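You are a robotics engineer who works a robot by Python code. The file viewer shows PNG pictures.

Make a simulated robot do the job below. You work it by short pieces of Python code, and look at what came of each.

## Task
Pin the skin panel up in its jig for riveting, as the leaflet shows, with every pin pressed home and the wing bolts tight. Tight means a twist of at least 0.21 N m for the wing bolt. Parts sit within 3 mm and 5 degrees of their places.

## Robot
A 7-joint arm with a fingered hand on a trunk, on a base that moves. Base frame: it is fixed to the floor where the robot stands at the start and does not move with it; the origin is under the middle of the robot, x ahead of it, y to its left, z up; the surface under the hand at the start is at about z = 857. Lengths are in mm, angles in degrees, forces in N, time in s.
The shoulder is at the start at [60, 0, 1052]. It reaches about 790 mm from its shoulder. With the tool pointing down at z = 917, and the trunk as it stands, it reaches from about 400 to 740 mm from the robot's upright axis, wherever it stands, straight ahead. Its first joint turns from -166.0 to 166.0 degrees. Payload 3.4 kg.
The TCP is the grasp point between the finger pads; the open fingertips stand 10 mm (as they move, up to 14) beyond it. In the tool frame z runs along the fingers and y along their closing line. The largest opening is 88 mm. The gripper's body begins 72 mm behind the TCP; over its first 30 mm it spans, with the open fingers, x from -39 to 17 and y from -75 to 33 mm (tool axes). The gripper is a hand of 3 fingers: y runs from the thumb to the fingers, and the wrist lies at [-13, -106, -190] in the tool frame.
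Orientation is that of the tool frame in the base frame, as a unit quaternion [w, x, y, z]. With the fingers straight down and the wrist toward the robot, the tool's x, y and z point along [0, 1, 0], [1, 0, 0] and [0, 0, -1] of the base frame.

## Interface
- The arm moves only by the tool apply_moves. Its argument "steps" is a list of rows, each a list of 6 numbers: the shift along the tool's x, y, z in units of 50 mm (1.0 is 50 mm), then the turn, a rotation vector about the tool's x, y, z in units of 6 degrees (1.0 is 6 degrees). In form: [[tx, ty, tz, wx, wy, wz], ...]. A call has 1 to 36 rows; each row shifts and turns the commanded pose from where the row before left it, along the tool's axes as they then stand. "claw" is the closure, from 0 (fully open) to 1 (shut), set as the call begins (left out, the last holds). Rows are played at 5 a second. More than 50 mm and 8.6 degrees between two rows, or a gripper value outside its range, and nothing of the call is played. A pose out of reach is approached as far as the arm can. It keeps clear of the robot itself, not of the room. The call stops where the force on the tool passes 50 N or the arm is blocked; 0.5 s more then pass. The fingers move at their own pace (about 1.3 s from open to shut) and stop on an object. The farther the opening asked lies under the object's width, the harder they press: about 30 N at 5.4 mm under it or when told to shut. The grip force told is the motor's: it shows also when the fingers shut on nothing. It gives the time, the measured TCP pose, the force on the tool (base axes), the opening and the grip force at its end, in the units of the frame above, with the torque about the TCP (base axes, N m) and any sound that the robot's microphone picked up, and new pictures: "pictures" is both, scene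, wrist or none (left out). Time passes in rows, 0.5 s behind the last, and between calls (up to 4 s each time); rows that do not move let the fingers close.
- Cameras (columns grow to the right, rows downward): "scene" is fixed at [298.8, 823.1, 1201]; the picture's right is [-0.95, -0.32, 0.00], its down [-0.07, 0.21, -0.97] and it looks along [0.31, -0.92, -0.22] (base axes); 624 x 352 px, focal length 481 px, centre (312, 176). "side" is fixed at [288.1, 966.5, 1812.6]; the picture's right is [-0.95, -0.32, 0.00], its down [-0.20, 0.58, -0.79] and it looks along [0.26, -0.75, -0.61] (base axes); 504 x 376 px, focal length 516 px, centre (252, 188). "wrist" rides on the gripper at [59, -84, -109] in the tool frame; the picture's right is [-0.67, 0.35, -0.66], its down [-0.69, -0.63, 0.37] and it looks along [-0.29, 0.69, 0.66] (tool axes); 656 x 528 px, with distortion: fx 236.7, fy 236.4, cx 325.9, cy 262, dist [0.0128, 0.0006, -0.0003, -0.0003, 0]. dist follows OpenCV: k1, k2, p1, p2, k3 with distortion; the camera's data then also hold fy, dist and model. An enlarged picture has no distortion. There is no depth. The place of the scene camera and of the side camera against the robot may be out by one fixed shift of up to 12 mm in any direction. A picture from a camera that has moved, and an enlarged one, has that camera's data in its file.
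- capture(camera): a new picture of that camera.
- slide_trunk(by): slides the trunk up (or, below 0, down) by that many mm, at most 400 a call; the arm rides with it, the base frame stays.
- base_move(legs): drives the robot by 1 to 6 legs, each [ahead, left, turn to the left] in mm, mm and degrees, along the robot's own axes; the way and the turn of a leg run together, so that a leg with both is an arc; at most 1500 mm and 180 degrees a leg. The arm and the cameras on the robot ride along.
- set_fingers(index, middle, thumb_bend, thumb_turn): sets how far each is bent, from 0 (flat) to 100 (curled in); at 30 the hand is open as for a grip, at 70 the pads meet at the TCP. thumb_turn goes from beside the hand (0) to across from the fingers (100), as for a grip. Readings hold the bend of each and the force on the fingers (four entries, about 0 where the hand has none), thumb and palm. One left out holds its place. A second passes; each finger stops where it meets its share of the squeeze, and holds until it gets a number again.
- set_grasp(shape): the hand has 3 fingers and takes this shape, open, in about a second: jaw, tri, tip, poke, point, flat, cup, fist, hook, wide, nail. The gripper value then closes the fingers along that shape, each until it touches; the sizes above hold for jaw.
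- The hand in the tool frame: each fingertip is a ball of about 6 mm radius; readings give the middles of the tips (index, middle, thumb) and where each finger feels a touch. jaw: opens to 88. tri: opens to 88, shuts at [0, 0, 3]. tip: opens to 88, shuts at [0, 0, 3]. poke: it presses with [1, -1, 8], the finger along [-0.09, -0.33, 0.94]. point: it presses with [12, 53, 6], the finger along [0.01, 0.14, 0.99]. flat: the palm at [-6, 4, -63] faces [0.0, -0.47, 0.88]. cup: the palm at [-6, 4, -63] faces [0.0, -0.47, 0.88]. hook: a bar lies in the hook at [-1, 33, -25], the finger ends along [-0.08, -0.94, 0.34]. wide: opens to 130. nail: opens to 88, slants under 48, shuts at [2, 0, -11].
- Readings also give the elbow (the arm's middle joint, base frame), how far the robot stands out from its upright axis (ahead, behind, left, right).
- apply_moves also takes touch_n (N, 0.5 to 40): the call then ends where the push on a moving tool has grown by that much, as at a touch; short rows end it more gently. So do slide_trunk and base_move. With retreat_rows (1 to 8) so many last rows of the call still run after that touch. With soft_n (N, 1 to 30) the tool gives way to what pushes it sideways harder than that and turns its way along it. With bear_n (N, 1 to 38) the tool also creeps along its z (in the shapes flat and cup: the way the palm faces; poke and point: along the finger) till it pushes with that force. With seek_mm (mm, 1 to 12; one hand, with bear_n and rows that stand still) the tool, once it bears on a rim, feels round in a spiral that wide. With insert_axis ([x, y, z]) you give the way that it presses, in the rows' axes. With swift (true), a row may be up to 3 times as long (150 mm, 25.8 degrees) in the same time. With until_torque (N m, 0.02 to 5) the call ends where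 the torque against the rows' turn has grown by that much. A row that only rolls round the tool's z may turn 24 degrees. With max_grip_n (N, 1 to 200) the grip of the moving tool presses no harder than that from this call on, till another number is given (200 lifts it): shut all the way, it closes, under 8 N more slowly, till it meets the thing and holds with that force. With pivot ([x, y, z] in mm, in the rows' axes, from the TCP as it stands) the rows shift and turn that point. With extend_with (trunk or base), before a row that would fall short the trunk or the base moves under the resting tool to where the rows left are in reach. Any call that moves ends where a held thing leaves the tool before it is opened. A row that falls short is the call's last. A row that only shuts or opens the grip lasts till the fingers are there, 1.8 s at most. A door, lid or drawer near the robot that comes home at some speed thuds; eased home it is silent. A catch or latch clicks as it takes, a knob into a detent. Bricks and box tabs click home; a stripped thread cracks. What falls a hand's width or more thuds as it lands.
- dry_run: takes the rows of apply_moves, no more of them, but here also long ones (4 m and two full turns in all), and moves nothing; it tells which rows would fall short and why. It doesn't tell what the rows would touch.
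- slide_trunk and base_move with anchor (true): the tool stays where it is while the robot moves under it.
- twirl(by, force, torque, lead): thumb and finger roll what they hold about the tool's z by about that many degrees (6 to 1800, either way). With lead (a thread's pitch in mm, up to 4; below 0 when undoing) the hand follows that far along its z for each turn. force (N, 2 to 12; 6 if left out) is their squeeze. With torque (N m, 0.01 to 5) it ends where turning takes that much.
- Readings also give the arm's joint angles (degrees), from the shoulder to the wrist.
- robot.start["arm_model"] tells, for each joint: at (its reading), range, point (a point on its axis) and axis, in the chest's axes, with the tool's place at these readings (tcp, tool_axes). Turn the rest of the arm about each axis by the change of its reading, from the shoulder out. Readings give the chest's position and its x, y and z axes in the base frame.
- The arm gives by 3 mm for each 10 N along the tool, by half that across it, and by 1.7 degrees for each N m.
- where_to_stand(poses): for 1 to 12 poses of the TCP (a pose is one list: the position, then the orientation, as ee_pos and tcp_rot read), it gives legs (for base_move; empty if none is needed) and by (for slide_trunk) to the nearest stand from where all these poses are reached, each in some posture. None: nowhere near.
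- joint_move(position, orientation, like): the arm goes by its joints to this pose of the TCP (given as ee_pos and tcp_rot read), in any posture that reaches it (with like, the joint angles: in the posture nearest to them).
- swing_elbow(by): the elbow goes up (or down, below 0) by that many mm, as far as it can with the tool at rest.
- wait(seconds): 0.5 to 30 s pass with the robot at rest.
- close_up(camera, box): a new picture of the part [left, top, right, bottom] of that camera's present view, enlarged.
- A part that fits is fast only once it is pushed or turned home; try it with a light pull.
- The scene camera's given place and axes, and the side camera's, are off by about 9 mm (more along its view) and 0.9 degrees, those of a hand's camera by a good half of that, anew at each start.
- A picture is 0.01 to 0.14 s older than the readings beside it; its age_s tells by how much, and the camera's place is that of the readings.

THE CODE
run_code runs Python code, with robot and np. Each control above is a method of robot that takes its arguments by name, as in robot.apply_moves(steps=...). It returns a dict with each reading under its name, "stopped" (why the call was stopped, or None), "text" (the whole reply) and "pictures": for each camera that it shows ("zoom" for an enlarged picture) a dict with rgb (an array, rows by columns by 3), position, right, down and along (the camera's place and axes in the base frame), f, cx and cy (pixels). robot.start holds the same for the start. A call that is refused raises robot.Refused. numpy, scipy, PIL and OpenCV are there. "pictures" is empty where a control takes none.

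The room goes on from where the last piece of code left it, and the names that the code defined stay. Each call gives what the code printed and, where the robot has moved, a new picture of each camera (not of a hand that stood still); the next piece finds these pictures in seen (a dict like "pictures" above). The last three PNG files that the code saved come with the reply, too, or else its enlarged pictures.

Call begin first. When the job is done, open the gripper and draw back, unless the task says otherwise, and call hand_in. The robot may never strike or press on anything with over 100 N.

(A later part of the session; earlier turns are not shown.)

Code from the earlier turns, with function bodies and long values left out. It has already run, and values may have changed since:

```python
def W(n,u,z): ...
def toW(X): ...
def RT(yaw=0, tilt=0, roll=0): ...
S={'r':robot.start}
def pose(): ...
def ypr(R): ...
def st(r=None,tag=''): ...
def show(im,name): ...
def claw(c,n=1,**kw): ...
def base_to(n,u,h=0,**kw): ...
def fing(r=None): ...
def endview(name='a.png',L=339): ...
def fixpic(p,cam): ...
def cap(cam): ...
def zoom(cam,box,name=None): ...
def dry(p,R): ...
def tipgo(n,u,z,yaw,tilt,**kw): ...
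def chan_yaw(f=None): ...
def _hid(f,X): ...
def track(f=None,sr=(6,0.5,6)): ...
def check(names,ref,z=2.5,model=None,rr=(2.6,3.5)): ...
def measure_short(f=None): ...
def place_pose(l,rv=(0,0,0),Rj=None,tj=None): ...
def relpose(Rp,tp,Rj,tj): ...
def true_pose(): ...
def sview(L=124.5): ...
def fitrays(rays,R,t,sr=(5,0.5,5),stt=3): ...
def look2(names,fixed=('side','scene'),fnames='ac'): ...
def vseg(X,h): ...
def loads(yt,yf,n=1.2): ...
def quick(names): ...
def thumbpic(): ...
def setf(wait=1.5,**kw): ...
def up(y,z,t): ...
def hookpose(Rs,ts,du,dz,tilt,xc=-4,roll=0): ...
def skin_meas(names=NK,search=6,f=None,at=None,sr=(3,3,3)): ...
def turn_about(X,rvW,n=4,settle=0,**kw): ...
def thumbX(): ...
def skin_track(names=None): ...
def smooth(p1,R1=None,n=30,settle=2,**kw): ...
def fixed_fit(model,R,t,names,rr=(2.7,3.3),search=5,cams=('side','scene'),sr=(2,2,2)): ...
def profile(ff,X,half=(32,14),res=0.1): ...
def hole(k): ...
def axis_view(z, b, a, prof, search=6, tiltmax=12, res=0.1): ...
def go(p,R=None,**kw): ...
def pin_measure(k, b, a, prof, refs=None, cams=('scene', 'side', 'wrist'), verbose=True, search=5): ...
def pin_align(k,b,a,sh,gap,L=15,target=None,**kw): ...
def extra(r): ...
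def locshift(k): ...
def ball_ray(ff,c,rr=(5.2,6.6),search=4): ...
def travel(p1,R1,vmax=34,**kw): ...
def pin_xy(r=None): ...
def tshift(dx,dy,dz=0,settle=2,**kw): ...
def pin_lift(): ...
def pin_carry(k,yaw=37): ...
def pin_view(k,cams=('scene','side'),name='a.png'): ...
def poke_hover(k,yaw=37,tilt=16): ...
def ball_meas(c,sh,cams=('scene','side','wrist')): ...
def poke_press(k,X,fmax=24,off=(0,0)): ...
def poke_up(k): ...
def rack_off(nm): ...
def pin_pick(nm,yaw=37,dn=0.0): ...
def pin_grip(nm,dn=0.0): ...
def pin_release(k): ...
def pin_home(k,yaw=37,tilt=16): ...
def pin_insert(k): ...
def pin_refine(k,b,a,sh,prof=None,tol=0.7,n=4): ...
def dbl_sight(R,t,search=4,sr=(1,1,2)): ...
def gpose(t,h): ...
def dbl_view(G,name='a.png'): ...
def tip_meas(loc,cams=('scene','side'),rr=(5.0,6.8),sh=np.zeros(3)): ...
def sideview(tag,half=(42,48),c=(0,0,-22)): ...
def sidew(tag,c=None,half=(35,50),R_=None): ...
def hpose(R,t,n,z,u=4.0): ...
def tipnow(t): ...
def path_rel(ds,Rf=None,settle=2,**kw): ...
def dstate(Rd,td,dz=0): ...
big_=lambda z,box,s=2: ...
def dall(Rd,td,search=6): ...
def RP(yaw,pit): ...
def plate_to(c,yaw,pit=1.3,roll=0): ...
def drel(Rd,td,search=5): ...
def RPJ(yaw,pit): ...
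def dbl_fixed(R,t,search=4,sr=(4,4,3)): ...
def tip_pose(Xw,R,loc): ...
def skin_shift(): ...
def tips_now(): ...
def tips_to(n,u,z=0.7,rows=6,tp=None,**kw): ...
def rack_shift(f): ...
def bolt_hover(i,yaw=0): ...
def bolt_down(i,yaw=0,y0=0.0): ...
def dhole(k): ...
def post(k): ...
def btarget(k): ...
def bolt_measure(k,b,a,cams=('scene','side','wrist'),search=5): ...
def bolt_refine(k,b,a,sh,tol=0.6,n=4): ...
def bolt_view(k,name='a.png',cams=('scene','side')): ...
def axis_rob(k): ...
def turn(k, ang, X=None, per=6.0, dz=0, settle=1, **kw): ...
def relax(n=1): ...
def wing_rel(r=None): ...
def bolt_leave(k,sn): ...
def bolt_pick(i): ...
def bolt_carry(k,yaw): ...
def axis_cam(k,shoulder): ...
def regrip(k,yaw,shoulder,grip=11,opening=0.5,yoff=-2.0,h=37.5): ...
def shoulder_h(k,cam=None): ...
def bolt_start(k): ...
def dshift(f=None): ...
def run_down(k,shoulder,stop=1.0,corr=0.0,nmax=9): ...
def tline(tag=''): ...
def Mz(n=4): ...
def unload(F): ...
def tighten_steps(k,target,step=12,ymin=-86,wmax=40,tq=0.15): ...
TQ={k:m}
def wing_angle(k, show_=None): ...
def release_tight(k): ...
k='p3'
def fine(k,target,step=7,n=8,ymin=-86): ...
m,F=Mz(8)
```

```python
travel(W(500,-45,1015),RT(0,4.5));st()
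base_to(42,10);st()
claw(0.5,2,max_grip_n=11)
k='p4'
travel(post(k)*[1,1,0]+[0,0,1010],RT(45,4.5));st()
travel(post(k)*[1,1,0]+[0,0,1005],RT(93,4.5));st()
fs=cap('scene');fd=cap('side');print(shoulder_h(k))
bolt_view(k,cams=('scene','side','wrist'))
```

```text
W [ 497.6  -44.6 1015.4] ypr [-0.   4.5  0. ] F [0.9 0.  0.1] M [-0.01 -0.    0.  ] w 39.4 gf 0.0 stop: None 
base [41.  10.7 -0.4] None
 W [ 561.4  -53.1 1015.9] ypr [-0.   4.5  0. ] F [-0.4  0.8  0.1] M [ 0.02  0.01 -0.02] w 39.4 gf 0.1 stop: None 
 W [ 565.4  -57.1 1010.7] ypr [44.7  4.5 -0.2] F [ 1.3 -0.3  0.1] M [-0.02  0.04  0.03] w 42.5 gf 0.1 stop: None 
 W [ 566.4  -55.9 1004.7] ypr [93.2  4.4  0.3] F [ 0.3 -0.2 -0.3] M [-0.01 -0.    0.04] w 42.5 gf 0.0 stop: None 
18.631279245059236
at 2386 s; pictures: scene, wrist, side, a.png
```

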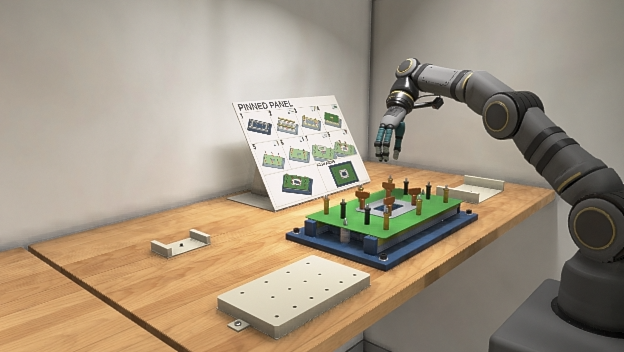

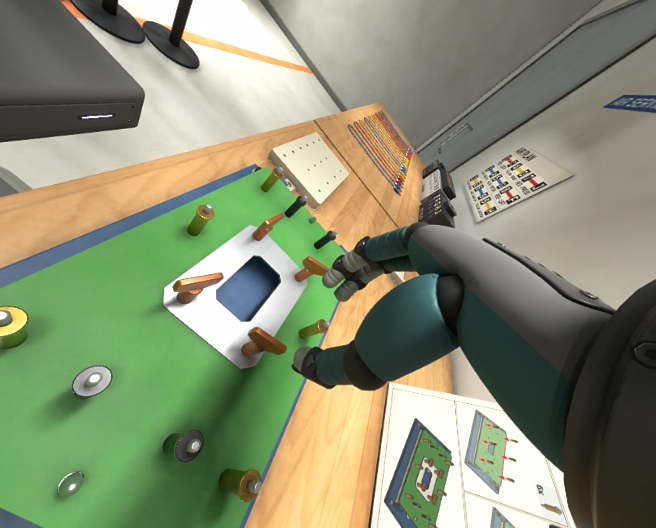

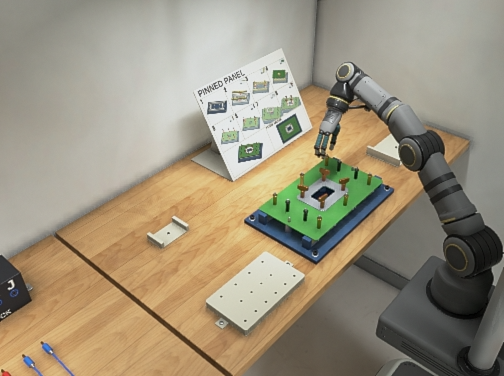

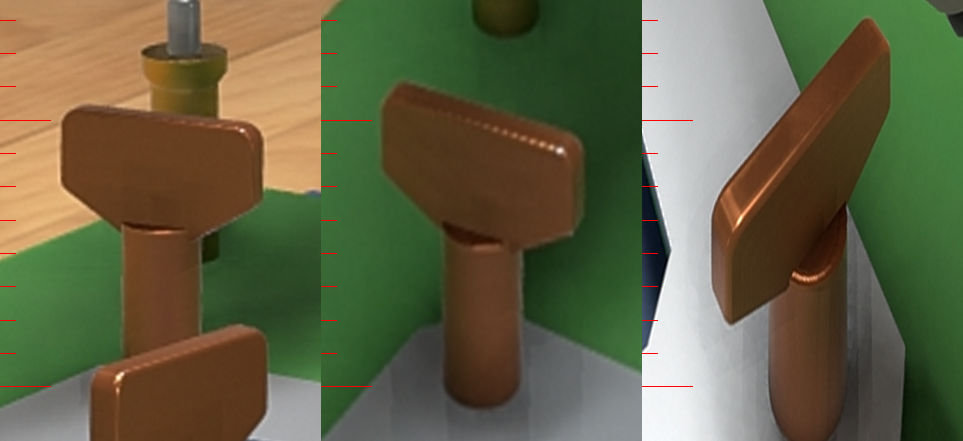

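```python
k='p4';sh=0.9
print(shoulder_h(k,'side'))
R=RT(93,4.5)
tgt=post(k)+[0,0,38.5+sh]+R@np.array([0,2,0])
r=go(tgt+[0,0,25],R);st()
r=go(tgt,R,touch_n=3);st();fing()
if r['stopped']: raise RuntimeError
X0=S['Xax']=axis_cam(k,sh);print(toW(S['Xax']),S['axdbg'])
r=regrip(k,93,sh,grip=15,h=38.5);relax();fing()
S['Xax']=axis_cam(k,sh);print(toW(S['Xax']),S['axdbg']);tline()
ff=S['r']['finger forces']
if min(ff[0]+ff[1],ff[4])<4: raise RuntimeError('no grip')
r=turn(k,-177,X=S['Xax'],per=6,dz=-0.5,until_torque=0.12)
st();print(extra(r).get('heard'));m=tline()
```

```text
1.235142622788822
 W [564.9 -53.3 967.8] ypr [93.2  4.9 -0.1] F [ 0.6 -0.9 -0.7] M [0.   0.02 0.04] w 42.5 gf 0.2 stop: None 
 W [564.6 -55.5 943.4] ypr [93.1  4.4  0.3] F [-0.3 -0.2  0.7] M [ 0.01 -0.01  0.01] w 42.5 gf 0.1 stop: None 
   tips [[6.6, 27.6, 2.2], [-7.2, 26.1, 3.8], [-0.7, -28.9, 1.7]] ff [0.0, 0.0, 0.1, 0.0, 0.0, 0.1] touch None bend [50.0, 50.0, 52.0, 100.0]
[566.63 -56.39 903.11] (-1.04, -0.45, 0.65, 0.23)
   tips [[6.6, 4.0, 2.0], [-7.2, 5.0, 3.4], [0.2, -7.9, 2.2]] ff [5.6, 6.7, 0.0, 0.1, 12.5, 0.0] touch [[5.9, 0.9, 1.1], [-6.4, 2.1, 1.9], [-0.4, -3.7, 1.9]] bend [71.0, 70.0, 68.0, 100.0]
[566.31 -55.7  903.11] (-0.38, -0.85, 0.69, 0.24)
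 yaw 93.0 Mz 0.002 F [1.5 0.3 0.3] ff [5.9, 7.0, 0.1, 0.0, 12.6, 0.1] wing 3.0 gf 15.4 None
 W [565.6 -56.4 940.8] ypr [-83.8   4.7   0.6] F [-4.  -1.4  0.1] M [-0.02  0.01  0.02] w 2.5 gf 15.2 stop: None 
None
 yaw -84.0 Mz 0.005 F [-4.6 -1.2 -0.1] ff [5.9, 7.4, 0.0, 0.0, 12.5, 0.1] wing 1.0 gf 14.6 None
at 2403 s; pictures: scene, wrist, side, 4209_zoom.png, 4212_zoom.png, 4219_zoom.png
```

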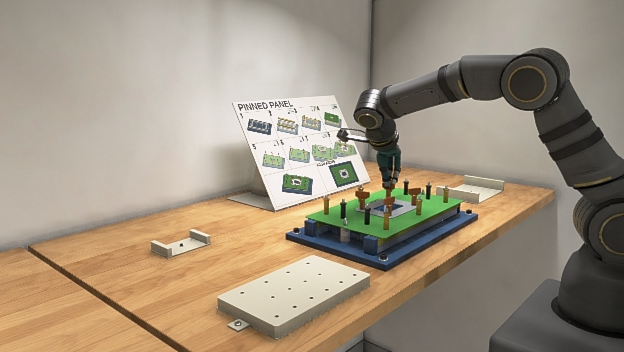

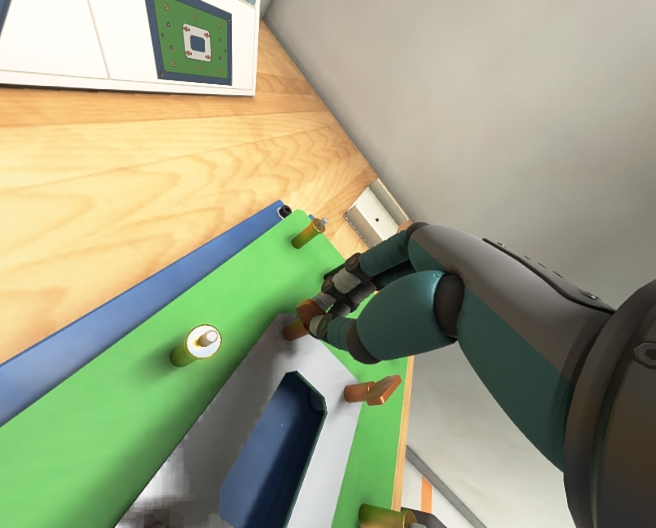

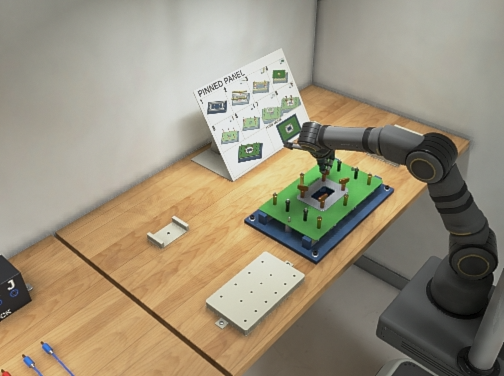

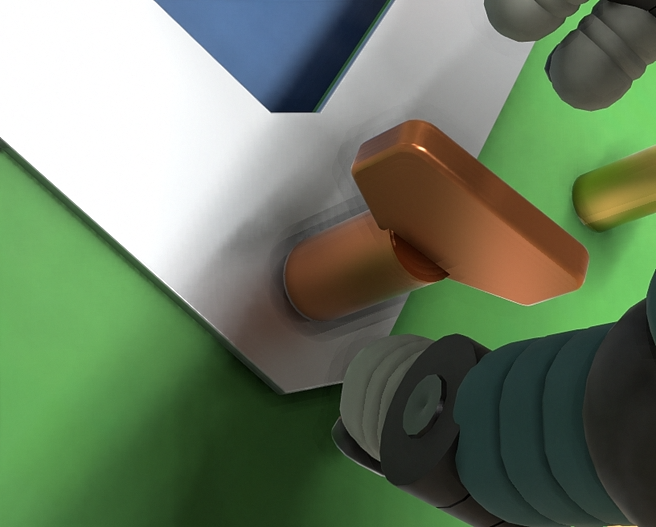

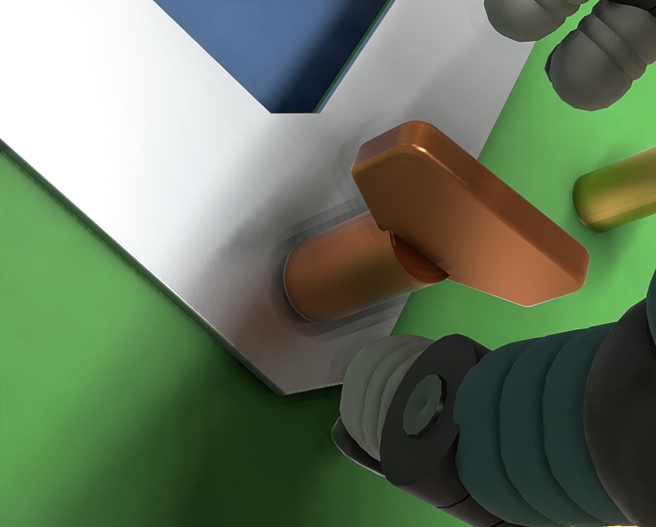

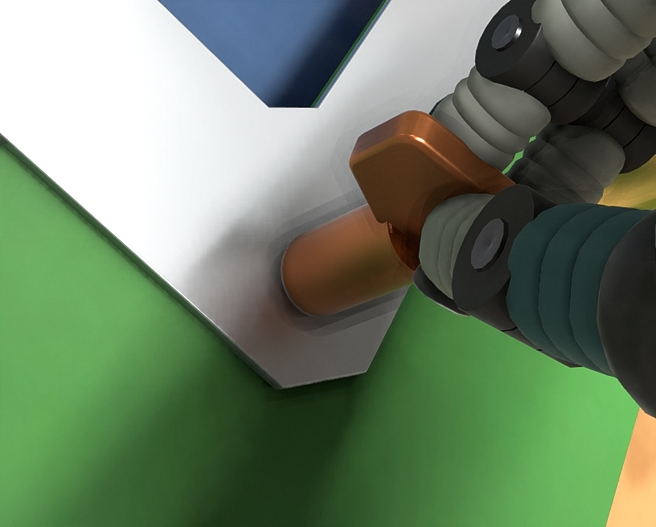

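```python
r=regrip(k,96,0.3,grip=15,h=38.5);relax();fing()
S['Xax']=axis_cam(k,0.3);print(toW(S['Xax']),S['axdbg']);tline()
m=tighten_steps(k,0.15,step=20,ymin=-86)
if m<0.1 and ypr(pose()[1])[0]<-75:
    r=regrip(k,96,0.0,grip=15,h=38.5);relax();fing()
    S['Xax']=axis_cam(k,0.0);print(toW(S['Xax']),S['axdbg']);tline()
    m=tighten_steps(k,0.16,step=14,ymin=-86)
```

```text
tips [[7.1, 4.7, 3.3], [-9.0, 4.9, 4.0], [0.0, -7.1, 1.7]] ff [5.6, 7.6, 0.0, 0.0, 13.6, 0.0] touch [[7.4, 0.9, 3.2], [-8.7, 0.6, 2.8], [0.0, -4.1, 2.7]] bend [70.0, 70.0, 69.0, 100.0]
[565.71 -56.37 902.51] (-0.3, 0.05, 0.69, 0.24)
 yaw 96.0 Mz 0.025 F [-2.2 -0.9  0.2] ff [5.6, 7.3, 0.1, 0.1, 13.5, 0.0] wing -0.0 gf 14.8 None
yaw 76.0 Mz 0.019 F [-2.6  0.2  0. ] ff [6.1, 8.2, 14.2] wing -0.0 gf 14.9 None None
yaw 56.0 Mz -0.01 F [ 0.3 -1.  -0.2] ff [6.7, 8.1, 15.3] wing -6.0 gf 15.1 None None
yaw 36.0 Mz 0.03 F [-1.7 -2.2 -0.1] ff [4.7, 8.7, 15.9] wing 4.0 gf 14.6 None None
yaw 16.0 Mz 0.026 F [ 0.1 -0.8  0.5] ff [6.0, 9.0, 14.9] wing 2.0 gf 15.0 None None
yaw -4.0 Mz 0.015 F [-1.2  1.1  0.2] ff [5.3, 8.1, 15.1] wing 2.0 gf 15.3 None None
yaw -24.0 Mz 0.013 F [-0.7 -2.1 -0. ] ff [6.3, 8.3, 14.4] wing 6.0 gf 15.0 None None
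yaw -44.0 Mz 0.054 F [-4.  -0.8 -0.2] ff [3.7, 7.1, 13.3] wing 0.0 gf 15.4 None None
yaw -64.0 Mz 0.044 F [-4.2 -1.   0.5] ff [4.1, 7.6, 13.3] wing 0.0 gf 15.2 None None
yaw -84.0 Mz 0.035 F [ 3.  -0.6  1.4] ff [3.9, 8.0, 11.1] wing 1.0 gf 14.9 None None
   tips [[7.0, 4.6, 3.5], [-9.8, 4.7, 4.3], [-0.4, -7.1, 3.1]] ff [6.3, 7.8, 0.1, 0.0, 16.4, 0.0] touch [[7.0, 2.0, 2.2], [-9.2, 1.8, 3.4], [0.5, -3.2, 3.1]] bend [70.0, 70.0, 70.0, 100.0]
[566.17 -55.83 902.21] (-0.36, -0.65, 0.73, 0.24)
 yaw 96.0 Mz 0.014 F [-0.9 -2.5 -0.1] ff [6.4, 8.2, 0.0, 0.1, 17.0, 0.1] wing 5.0 gf 14.7 None
yaw 82.0 Mz 0.037 F [ 0.2 -1.2  1.4] ff [6.4, 9.6, 17.0] wing 5.0 gf 14.4 None None
yaw 68.0 Mz -0.007 F [ 3.  -1.2  0.4] ff [7.0, 8.9, 16.4] wing 0.0 gf 14.8 None None
yaw 54.0 Mz 0.057 F [-1.3 -0.7  0.2] ff [5.0, 10.4, 16.4] wing 11.0 gf 14.8 None None
yaw 40.0 Mz 0.128 F [-1.3 -2.8 -0.3] ff [4.3, 10.7, 17.8] wing 7.0 gf 15.0 None None
yaw 26.0 Mz 0.116 F [ 0.4 -1.1  0.2] ff [4.4, 12.1, 16.8] wing 10.0 gf 14.7 None None
yaw 12.0 Mz 0.156 F [-0.  -1.6 -0. ] ff [3.7, 12.9, 17.1] wing 10.0 gf 15.3 None None
yaw -2.0 Mz 0.149 F [-1.4 -0.6 -0. ] ff [3.7, 13.0, 18.3] wing 10.0 gf 14.4 None None
yaw -16.0 Mz 0.19 F [ 0.7 -2.2  0.4] ff [3.5, 14.9, 18.1] wing 23.0 gf 15.2 None None
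at 2480 s; pictures: scene, wrist, side, 4237_zoom.png, 4285_zoom.png, 4292_zoom.png
```

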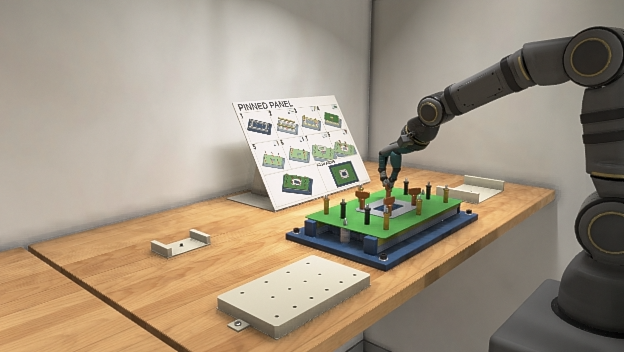

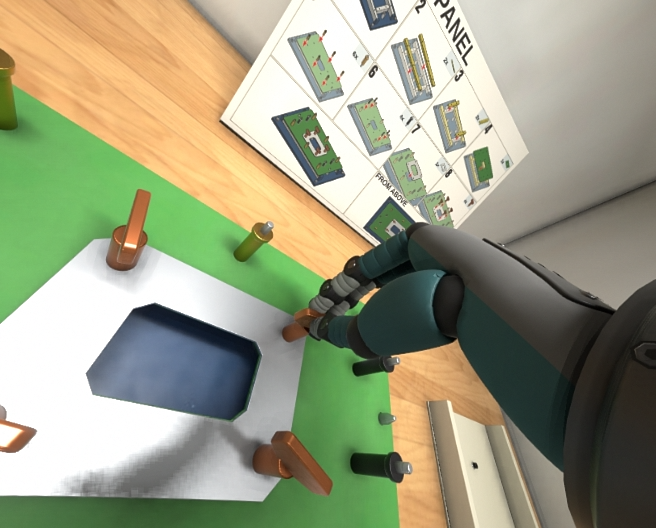

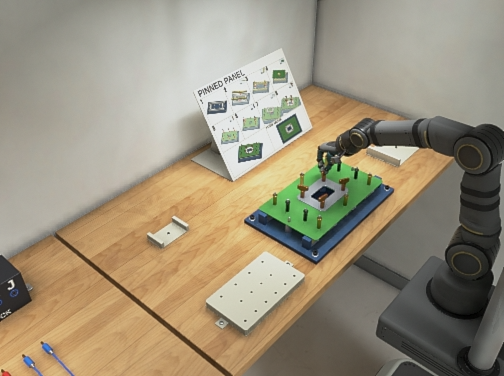

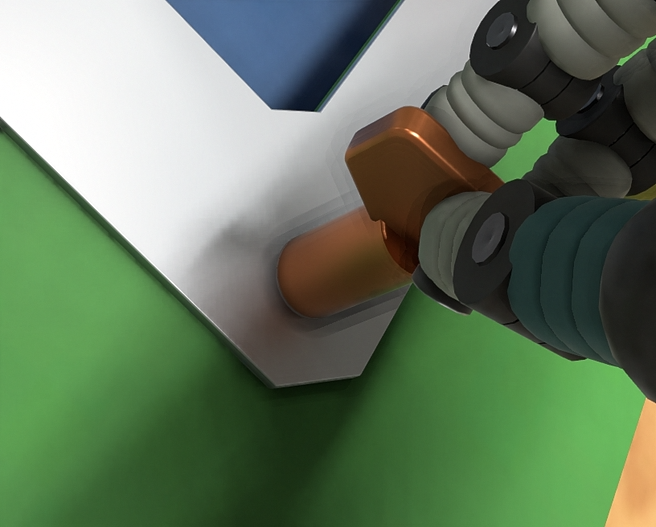

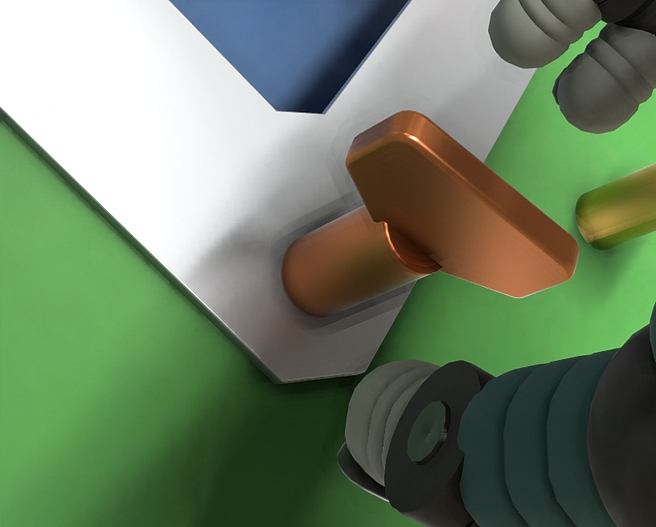

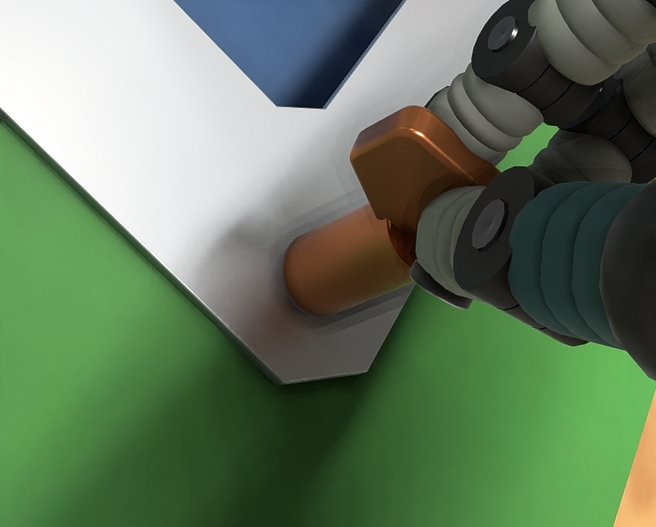

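```python
claw(1,2,max_grip_n=19);m,F=Mz(8);print(m,F)
m=fine(k,0.262,step=7)
m,F=Mz(10);print(m,F)
```

```text
0.19229094073039474 [-0.04 -2.27  0.14]
yaw -23.0 Mz 0.223 F [-1. -3.  0.] ff [3.9, 17.9, 22.9] wing 25.0 gf 19.1 None None
yaw -30.0 Mz 0.227 F [-1.8  0.3  0.3] ff [3.0, 18.5, 23.3] wing 22.0 gf 18.8 None None
yaw -37.0 Mz 0.233 F [ 1.2 -1.6  0.3] ff [3.6, 19.7, 22.1] wing 20.0 gf 19.1 None None
yaw -44.0 Mz 0.249 F [ 0.5 -1.6  0.5] ff [3.6, 19.7, 22.2] wing 20.0 gf 19.1 None None
yaw -51.0 Mz 0.262 F [ 0.9 -2.   0.8] ff [3.6, 19.9, 21.9] wing 20.0 gf 19.4 None None
0.2495755409805303 [ 0.83 -1.89  0.58]
at 2504 s; pictures: scene, wrist, side
```

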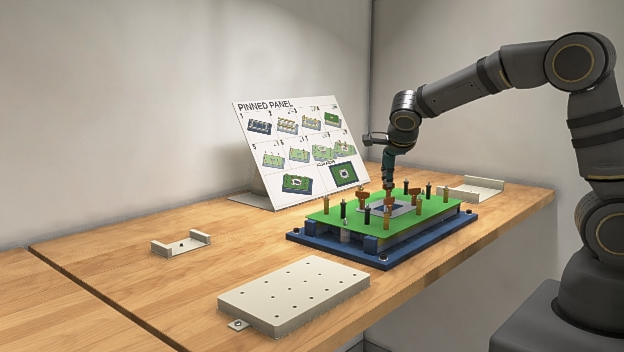

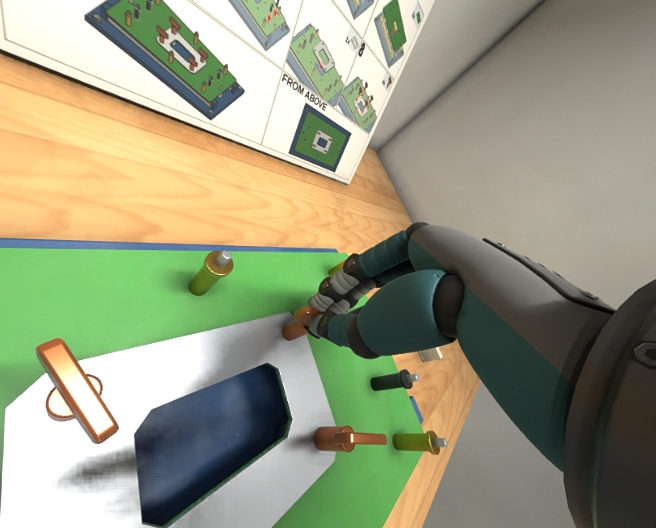

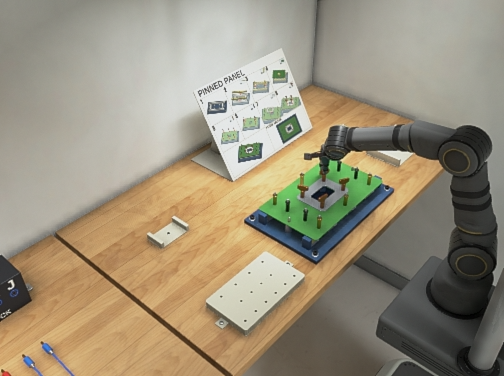

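```python
m=fine(k,0.25,step=7)
m,F=Mz(10);print(m,F);TQ[k]=m
release_tight(k);st()
fs=cap('scene');fd=cap('side')
a=bolt_view(k,name=None,cams=('scene','side','wrist'))
k='p2'
claw(0.5,2,max_grip_n=11)
travel(W(566,0,1015),RT(15,4.5));st()
travel(post(k)*[1,1,0]+[0,0,1005],RT(96,4.5));st()
fs=cap('scene');fd=cap('side');print(shoulder_h(k),shoulder_h(k,'side'))
b=bolt_view(k,name=None,cams=('scene','side','wrist'))
show(np.vstack([a,b]),'a.png')
```

```text
yaw -58.0 Mz 0.275 F [ 0.8 -2.2  0.9] ff [3.5, 20.1, 21.9] wing 20.0 gf 19.3 None None
0.2281915165594142 [ 0.52 -2.18  0.64]
open Mz -0.007 [0.0, 0.0, 0.0, 0.0, 0.0, 0.0]
 W [ 565.   -55.7 1000.6] ypr [-58.3   5.1   0.8] F [-0.8  0.4  0.4] M [ 0.01 -0.01 -0.02] w 39.1 gf 0.1 stop: None 
 W [ 566.1    1.6 1014. ] ypr [15.1  4.7 -0. ] F [ 0.2 -0.6  0.7] M [0.01 0.04 0.03] w 42.9 gf 0.1 stop: None 
 W [ 566.1   47.  1007.7] ypr [96.   4.5  0.3] F [-0.2  0.4  0.7] M [0.   0.   0.01] w 42.9 gf 0.0 stop: None 
0.9705784418160357 1.06138840461022
at 2528 s; pictures: scene, wrist, side, a.png
```

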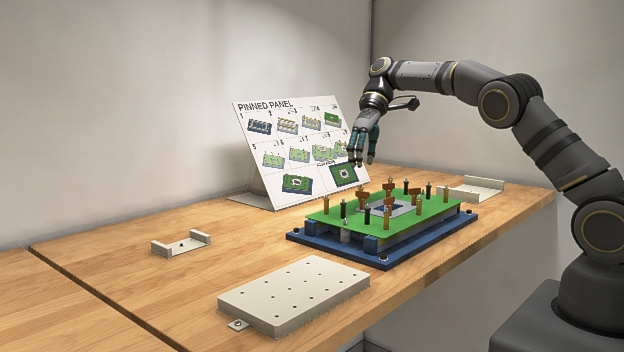

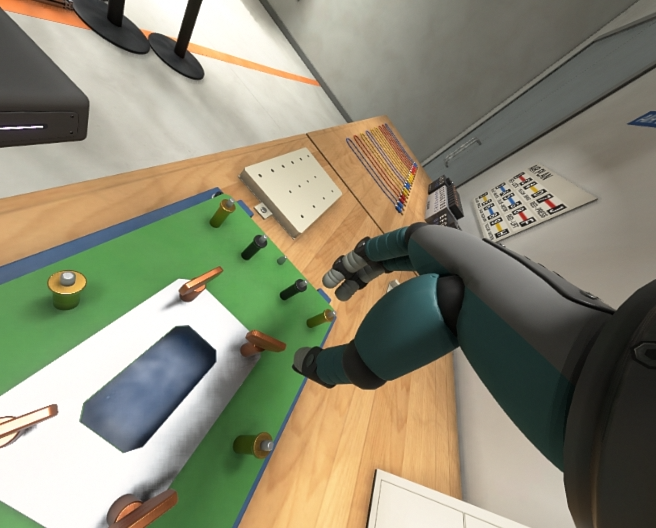

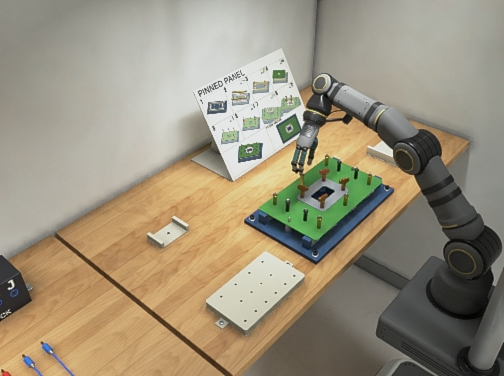

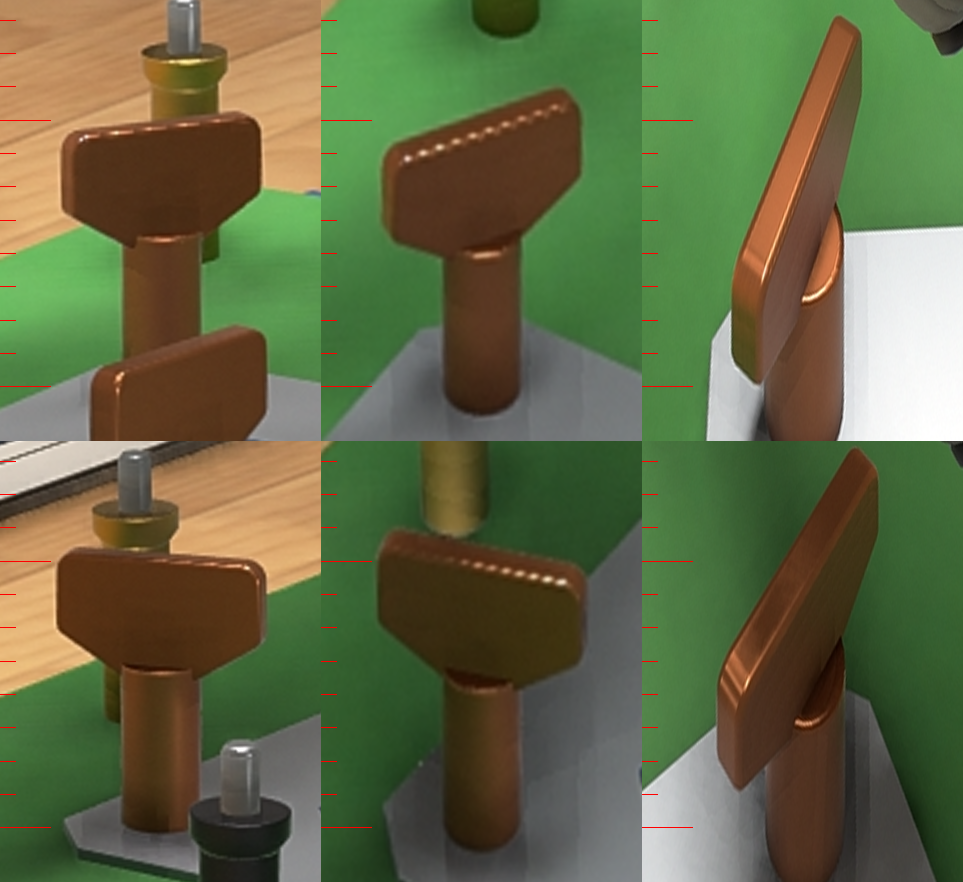

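```python
k='p2';sh=0.9
R=RT(96,4.5)
tgt=post(k)+[0,0,38.5+sh]+R@np.array([0,2,0])
r=go(tgt+[0,0,25],R);st()
r=go(tgt,R,touch_n=3);st();fing()
if r['stopped']: raise RuntimeError
X0=S['Xax']=axis_cam(k,sh);print(toW(S['Xax']),S['axdbg'])
r=regrip(k,96,sh,grip=15,h=38.5);relax();fing()
S['Xax']=axis_cam(k,sh);print(toW(S['Xax']),S['axdbg']);tline()
ff=S['r']['finger forces']
if min(ff[0]+ff[1],ff[4])<4: raise RuntimeError('no grip')
r=turn(k,-180,X=S['Xax'],per=6,dz=-0.5,until_torque=0.12)
st();print(extra(r).get('heard'));m=tline()
```

```text
W [565.5  49.2 966.4] ypr [96.1  4.6  0.3] F [ 0.1  0.7 -0.8] M [-0.01  0.03  0.  ] w 42.9 gf 0.1 stop: None 
 W [565.4  50.1 943.6] ypr [96.   4.3 -0.4] F [-0.1 -0.3  0.2] M [ 0.01 -0.02  0.  ] w 42.9 gf 0.0 stop: None 
   tips [[6.5, 28.0, 2.5], [-6.5, 27.7, 2.4], [-0.6, -27.7, 3.0]] ff [0.0, 0.1, 0.0, 0.1, 0.0, 0.0] touch None bend [50.0, 50.0, 51.0, 100.0]
[566.03  47.98 903.11] (-0.2, -0.3, 0.71, 0.25)
   tips [[7.2, 4.3, 3.2], [-8.8, 5.7, 3.2], [0.1, -8.1, 1.8]] ff [4.9, 7.0, 0.0, 0.0, 13.1, 0.0] touch [[6.2, -0.5, 2.2], [-9.0, 2.0, 2.8], [0.0, -3.5, 1.9]] bend [71.0, 70.0, 68.0, 100.0]
[565.54  45.9  903.11] (-0.8, 1.75, 0.67, 0.25)
 yaw 96.0 Mz 0.013 F [-1.2 -1.   1.1] ff [4.6, 6.9, 0.0, 0.0, 13.2, 0.1] wing 5.0 gf 15.3 None
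 W [565.8  46.5 941.6] ypr [-84.    4.2  -0.6] F [0.9 2.8 0.4] M [0.   0.02 0.02] w 2.3 gf 14.6 stop: None 
None
 yaw -84.0 Mz 0.024 F [0.3 4.1 0. ] ff [3.6, 7.3, 0.1, 0.0, 15.0, 0.0] wing 3.0 gf 14.7 None
at 2545 s; pictures: scene, wrist, side, 4443_zoom.png, 4446_zoom.png, 4452_zoom.png
```

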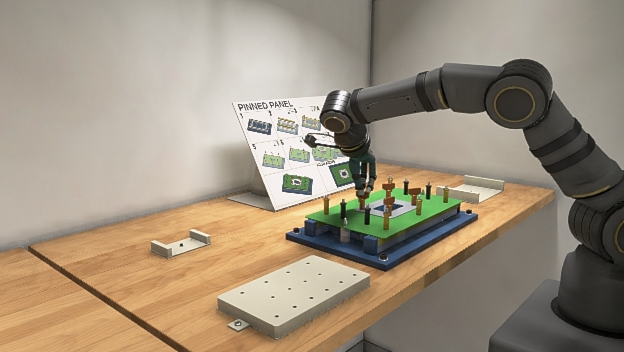

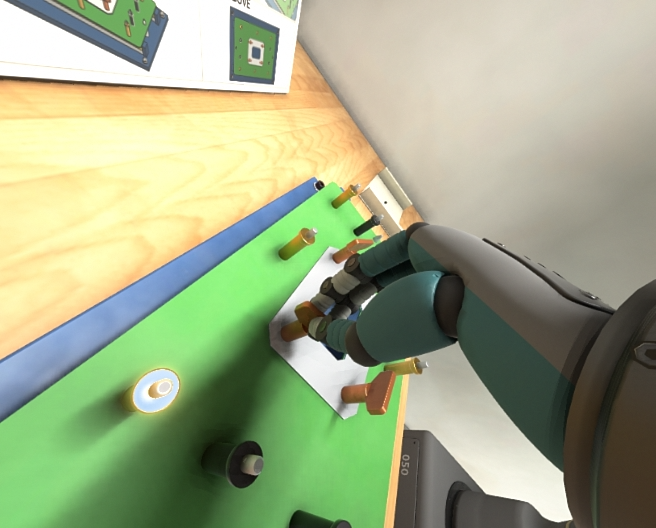

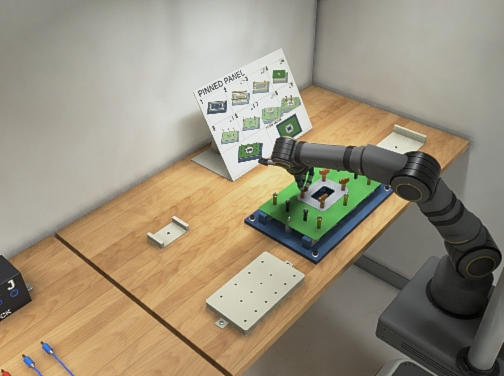

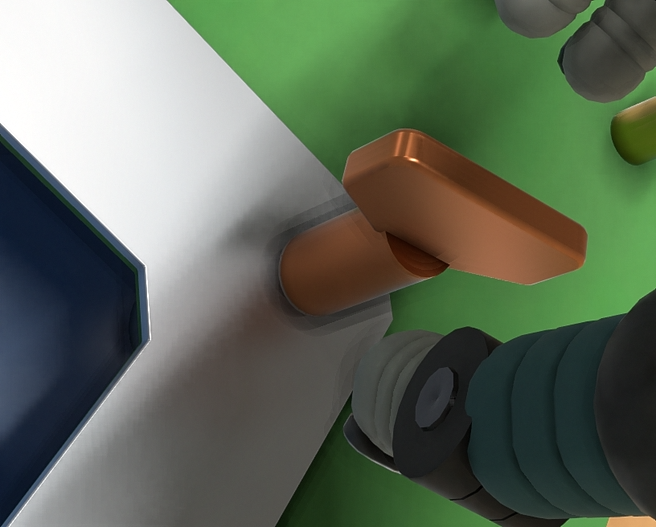

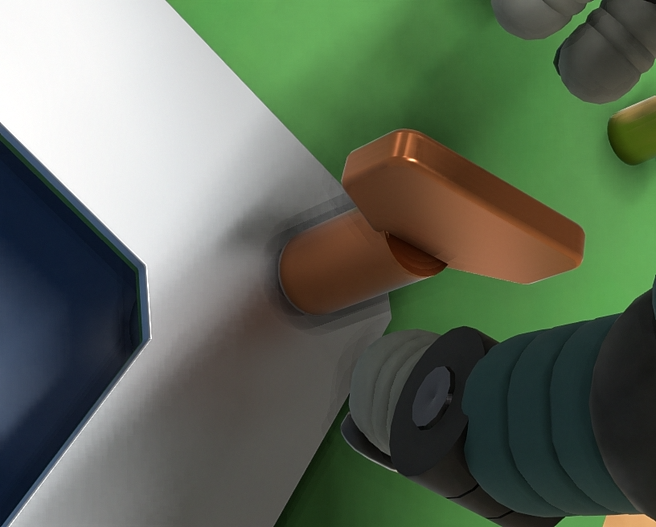

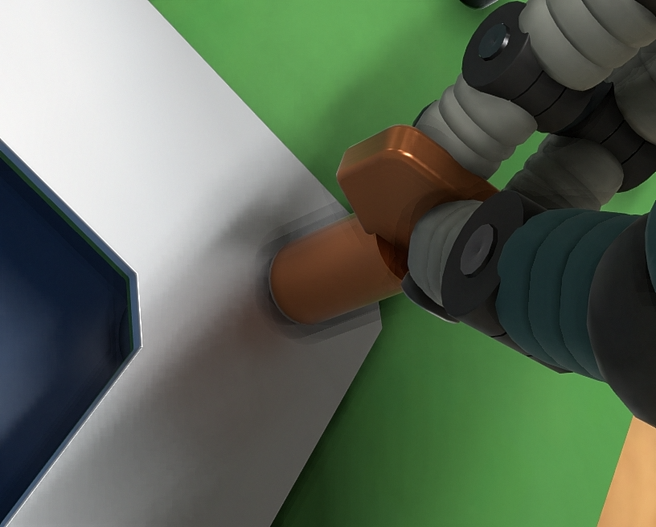

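```python
r=regrip(k,96,0.3,grip=15,h=38.5);relax();fing()
S['Xax']=axis_cam(k,0.3);print(toW(S['Xax']),S['axdbg']);tline()
m=tighten_steps(k,0.15,step=20,ymin=-86)
if m<0.1 and ypr(pose()[1])[0]<-75:
    r=regrip(k,96,0.0,grip=15,h=38.5);relax();fing()
    S['Xax']=axis_cam(k,0.0);print(toW(S['Xax']),S['axdbg']);tline()
    m=tighten_steps(k,0.16,step=14,ymin=-86)
```

```text
tips [[8.5, 4.3, 3.1], [-9.4, 5.3, 3.4], [0.0, -8.4, 1.7]] ff [8.2, 6.4, 0.0, 0.0, 13.4, 0.0] touch [[8.5, 1.8, 3.8], [-10.0, 0.3, 2.6], [0.0, -4.5, 1.5]] bend [70.0, 70.0, 68.0, 100.0]
[565.82  48.1  902.51] (0.14, -0.3, 0.64, 0.25)
 yaw 96.0 Mz 0.001 F [-1.7  0.6 -0.2] ff [8.2, 6.4, 0.1, 0.1, 13.5, 0.1] wing 3.0 gf 15.2 None
yaw 76.0 Mz 0.031 F [-2.5  1.9  0. ] ff [8.0, 6.6, 13.8] wing 4.0 gf 15.0 None None
yaw 56.0 Mz 0.019 F [-4.3 -1.1  0.4] ff [6.8, 6.4, 15.7] wing 10.0 gf 15.2 None None
yaw 36.0 Mz 0.018 F [ 0.7 -1.6  0.4] ff [6.1, 7.5, 14.6] wing 17.0 gf 14.9 None None
yaw 16.0 Mz 0.033 F [ 0.5 -2.6 -0.1] ff [6.7, 7.1, 14.4] wing 13.0 gf 14.5 None None
yaw -4.0 Mz 0.043 F [ 1.  -3.5  0.1] ff [6.6, 8.9, 14.5] wing 8.0 gf 15.5 None None
yaw -24.0 Mz 0.026 F [-0.1 -4.  -0.6] ff [5.8, 9.1, 13.4] wing -2.0 gf 15.3 None None
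yaw -44.0 Mz 0.028 F [ 0.  -1.7  0. ] ff [8.4, 5.7, 13.1] wing -1.0 gf 14.8 None None
yaw -64.0 Mz 0.026 F [ 1.4 -0.2 -0.1] ff [6.4, 7.0, 12.5] wing -0.0 gf 15.5 None None
yaw -84.0 Mz 0.019 F [2.2 0.  0.5] ff [5.0, 9.5, 13.3] wing 4.0 gf 15.1 None None
   tips [[6.8, 4.1, 2.8], [-10.2, 3.1, 3.1], [-0.4, -9.4, 1.5]] ff [6.5, 7.7, 0.0, 0.0, 13.1, 0.1] touch [[7.4, 1.1, 2.6], [-11.3, -0.8, 3.4], [-0.2, -5.3, 1.9]] bend [71.0, 71.0, 67.0, 100.0]
[566.12  47.52 902.21] (-0.5, 0.05, 0.62, 0.25)
 yaw 96.0 Mz 0.035 F [-2.7  1.   0.5] ff [6.6, 7.6, 0.0, 0.0, 13.1, 0.1] wing -3.0 gf 15.0 None
yaw 82.0 Mz 0.009 F [-1.8  0.8  0. ] ff [4.0, 8.2, 12.2] wing 2.0 gf 15.3 None None
yaw 68.0 Mz 0.039 F [-1.5  1.4  0.7] ff [4.2, 9.9, 13.6] wing 1.0 gf 14.8 None None
yaw 54.0 Mz 0.065 F [-2.4  0.9  0.2] ff [3.0, 9.8, 13.2] wing 5.0 gf 14.6 None None
yaw 40.0 Mz 0.054 F [-1.4  1.   0.1] ff [2.5, 10.4, 13.3] wing 8.0 gf 14.7 None None
yaw 26.0 Mz 0.083 F [-1.4 -0.2  0.6] ff [1.6, 10.8, 13.6] wing 9.0 gf 15.1 None None
yaw 12.0 Mz 0.098 F [-1.2 -0.4 -0.2] ff [1.2, 11.7, 13.9] wing 8.0 gf 15.5 None None
yaw -2.0 Mz 0.155 F [0.7 1.6 0. ] ff [1.4, 13.8, 14.0] wing 7.0 gf 15.1 None None
yaw -16.0 Mz 0.152 F [-1.1 -1.3  0. ] ff [0.5, 13.9, 15.8] wing 18.0 gf 15.0 None None
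yaw -30.0 Mz 0.163 F [ 0.2 -1.2 -0.1] ff [2.7, 13.9, 15.9] wing 25.0 gf 14.9 None None
at 2625 s; pictures: scene, wrist, side, 4470_zoom.png, 4518_zoom.png, 4524_zoom.png
```

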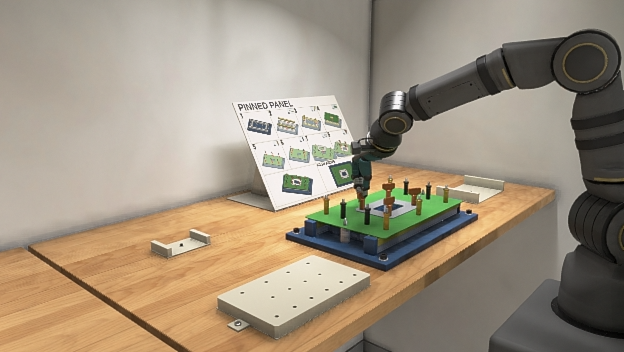

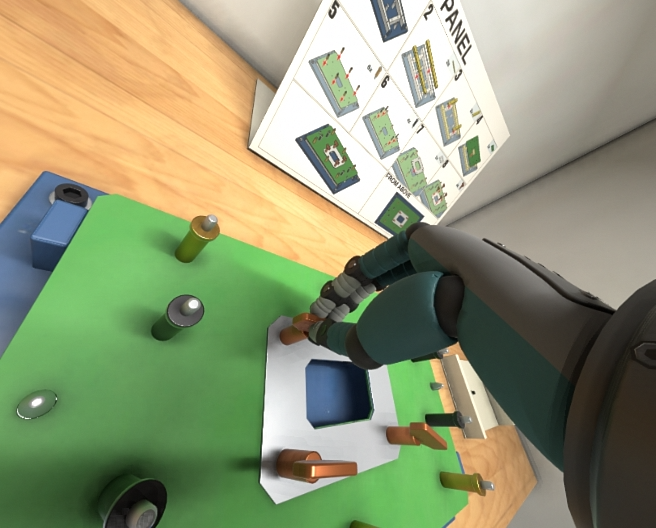

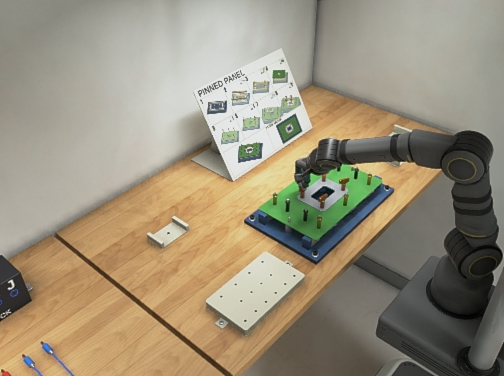

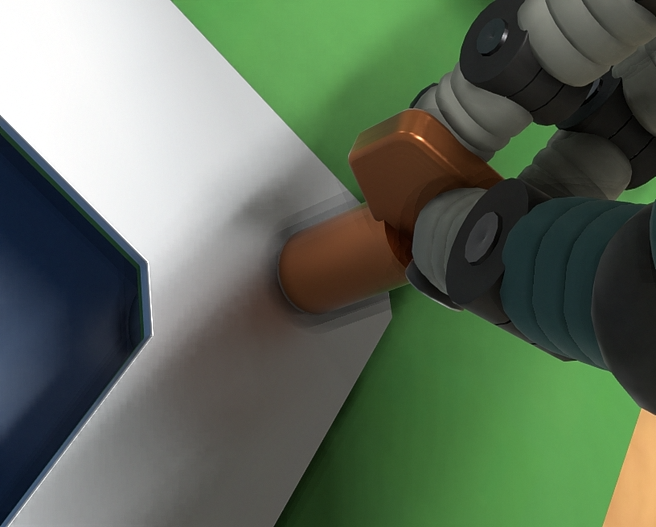

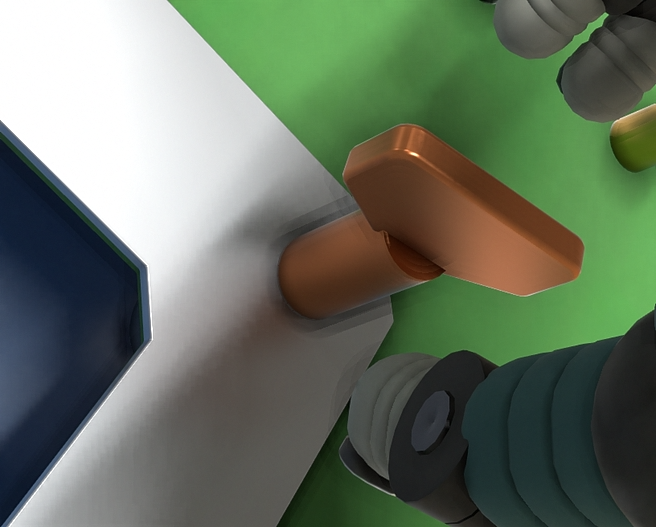

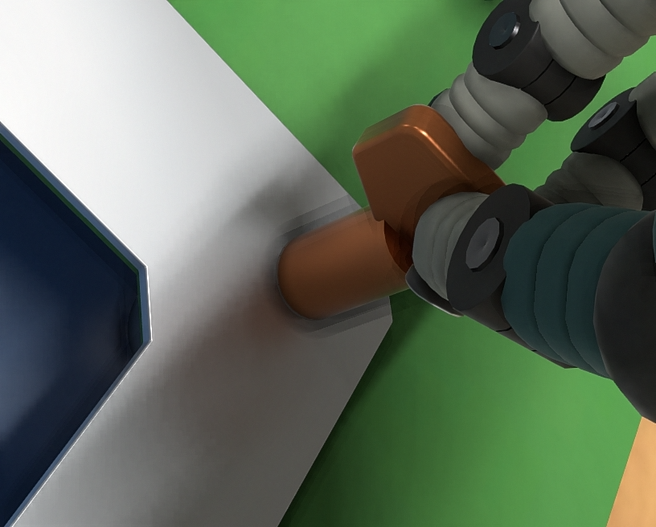

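```python
claw(1,2,max_grip_n=19);m,F=Mz(8);print(m,F)
m=fine(k,0.262,step=7)
m,F=Mz(10);print(m,F)
```

```text
0.19484599829393798 [-1.14 -0.81 -0.04]
yaw -36.0 Mz 0.237 F [-1.9 -0.4 -0.1] ff [3.1, 17.5, 22.2] wing 20.0 gf 19.0 None None
yaw -43.0 Mz 0.252 F [ 0.4 -2.7  0.4] ff [3.4, 19.3, 21.3] wing 20.0 gf 18.8 None None
yaw -50.0 Mz 0.259 F [-2.4 -0.7 -0.4] ff [2.6, 18.5, 23.0] wing 22.0 gf 19.0 None None
yaw -57.0 Mz 0.292 F [ 2.5 -0.4  0.2] ff [3.1, 20.6, 21.3] wing 24.0 gf 18.9 None None
0.2844412394616124 [ 2.43 -0.45 -0.04]
at 2646 s; pictures: scene, wrist, side
```

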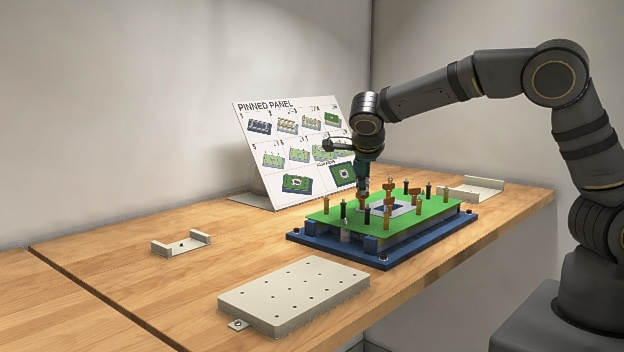

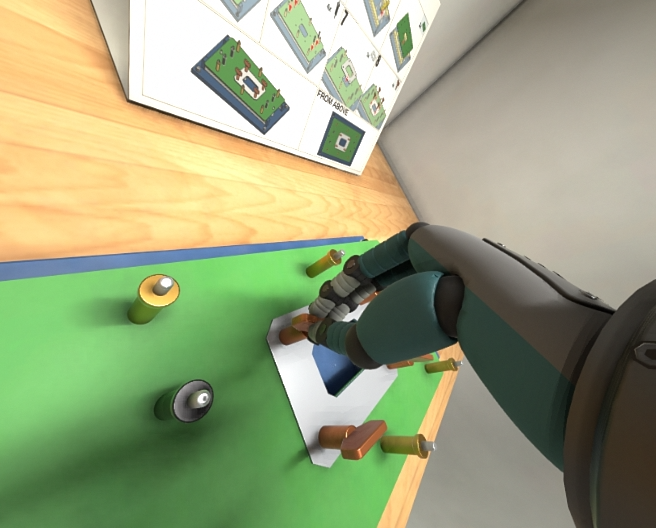

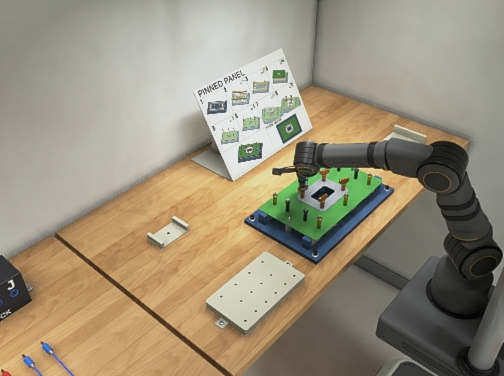

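```python
TQ[k]=m
release_tight(k);st()
claw(0.5,2,max_grip_n=11)
travel(W(560,-10,1020),RT(-35,4.5));st()
fs=cap('scene');fd=cap('side')
ims=[bolt_view(q,name=None,cams=('scene','side')) for q in ('p1','p2','p3','p4')]
show(np.vstack([np.hstack(ims[:2]),np.hstack(ims[2:])]),'a.png')
for q in ('p1','p2','p3','p4'):
    print(q,round(shoulder_h(q,'scene'),2),round(shoulder_h(q,'side'),2),wing_angle(q))
```

```text
open Mz -0.012 [0.0, 0.1, 0.0, 0.1, 0.0, 0.0]
 W [567.8  44.9 999.2] ypr [-57.8   4.8  -0.8] F [ 1.1 -0.3 -0.4] M [ 0.02  0.04 -0.03] w 39.4 gf 0.1 stop: None 
 W [ 559.9   -9.5 1020.5] ypr [-35.2   4.8  -0.2] F [-1.   0.4  0.7] M [0.   0.   0.02] w 43.0 gf 0.0 stop: None 
p1 18.84 -0.03 32.0
p2 0.07 0.26 156.0
p3 0.03 0.26 30.0
p4 18.63 0.34 156.0
at 2655 s; pictures: scene, wrist, side, a.png
```

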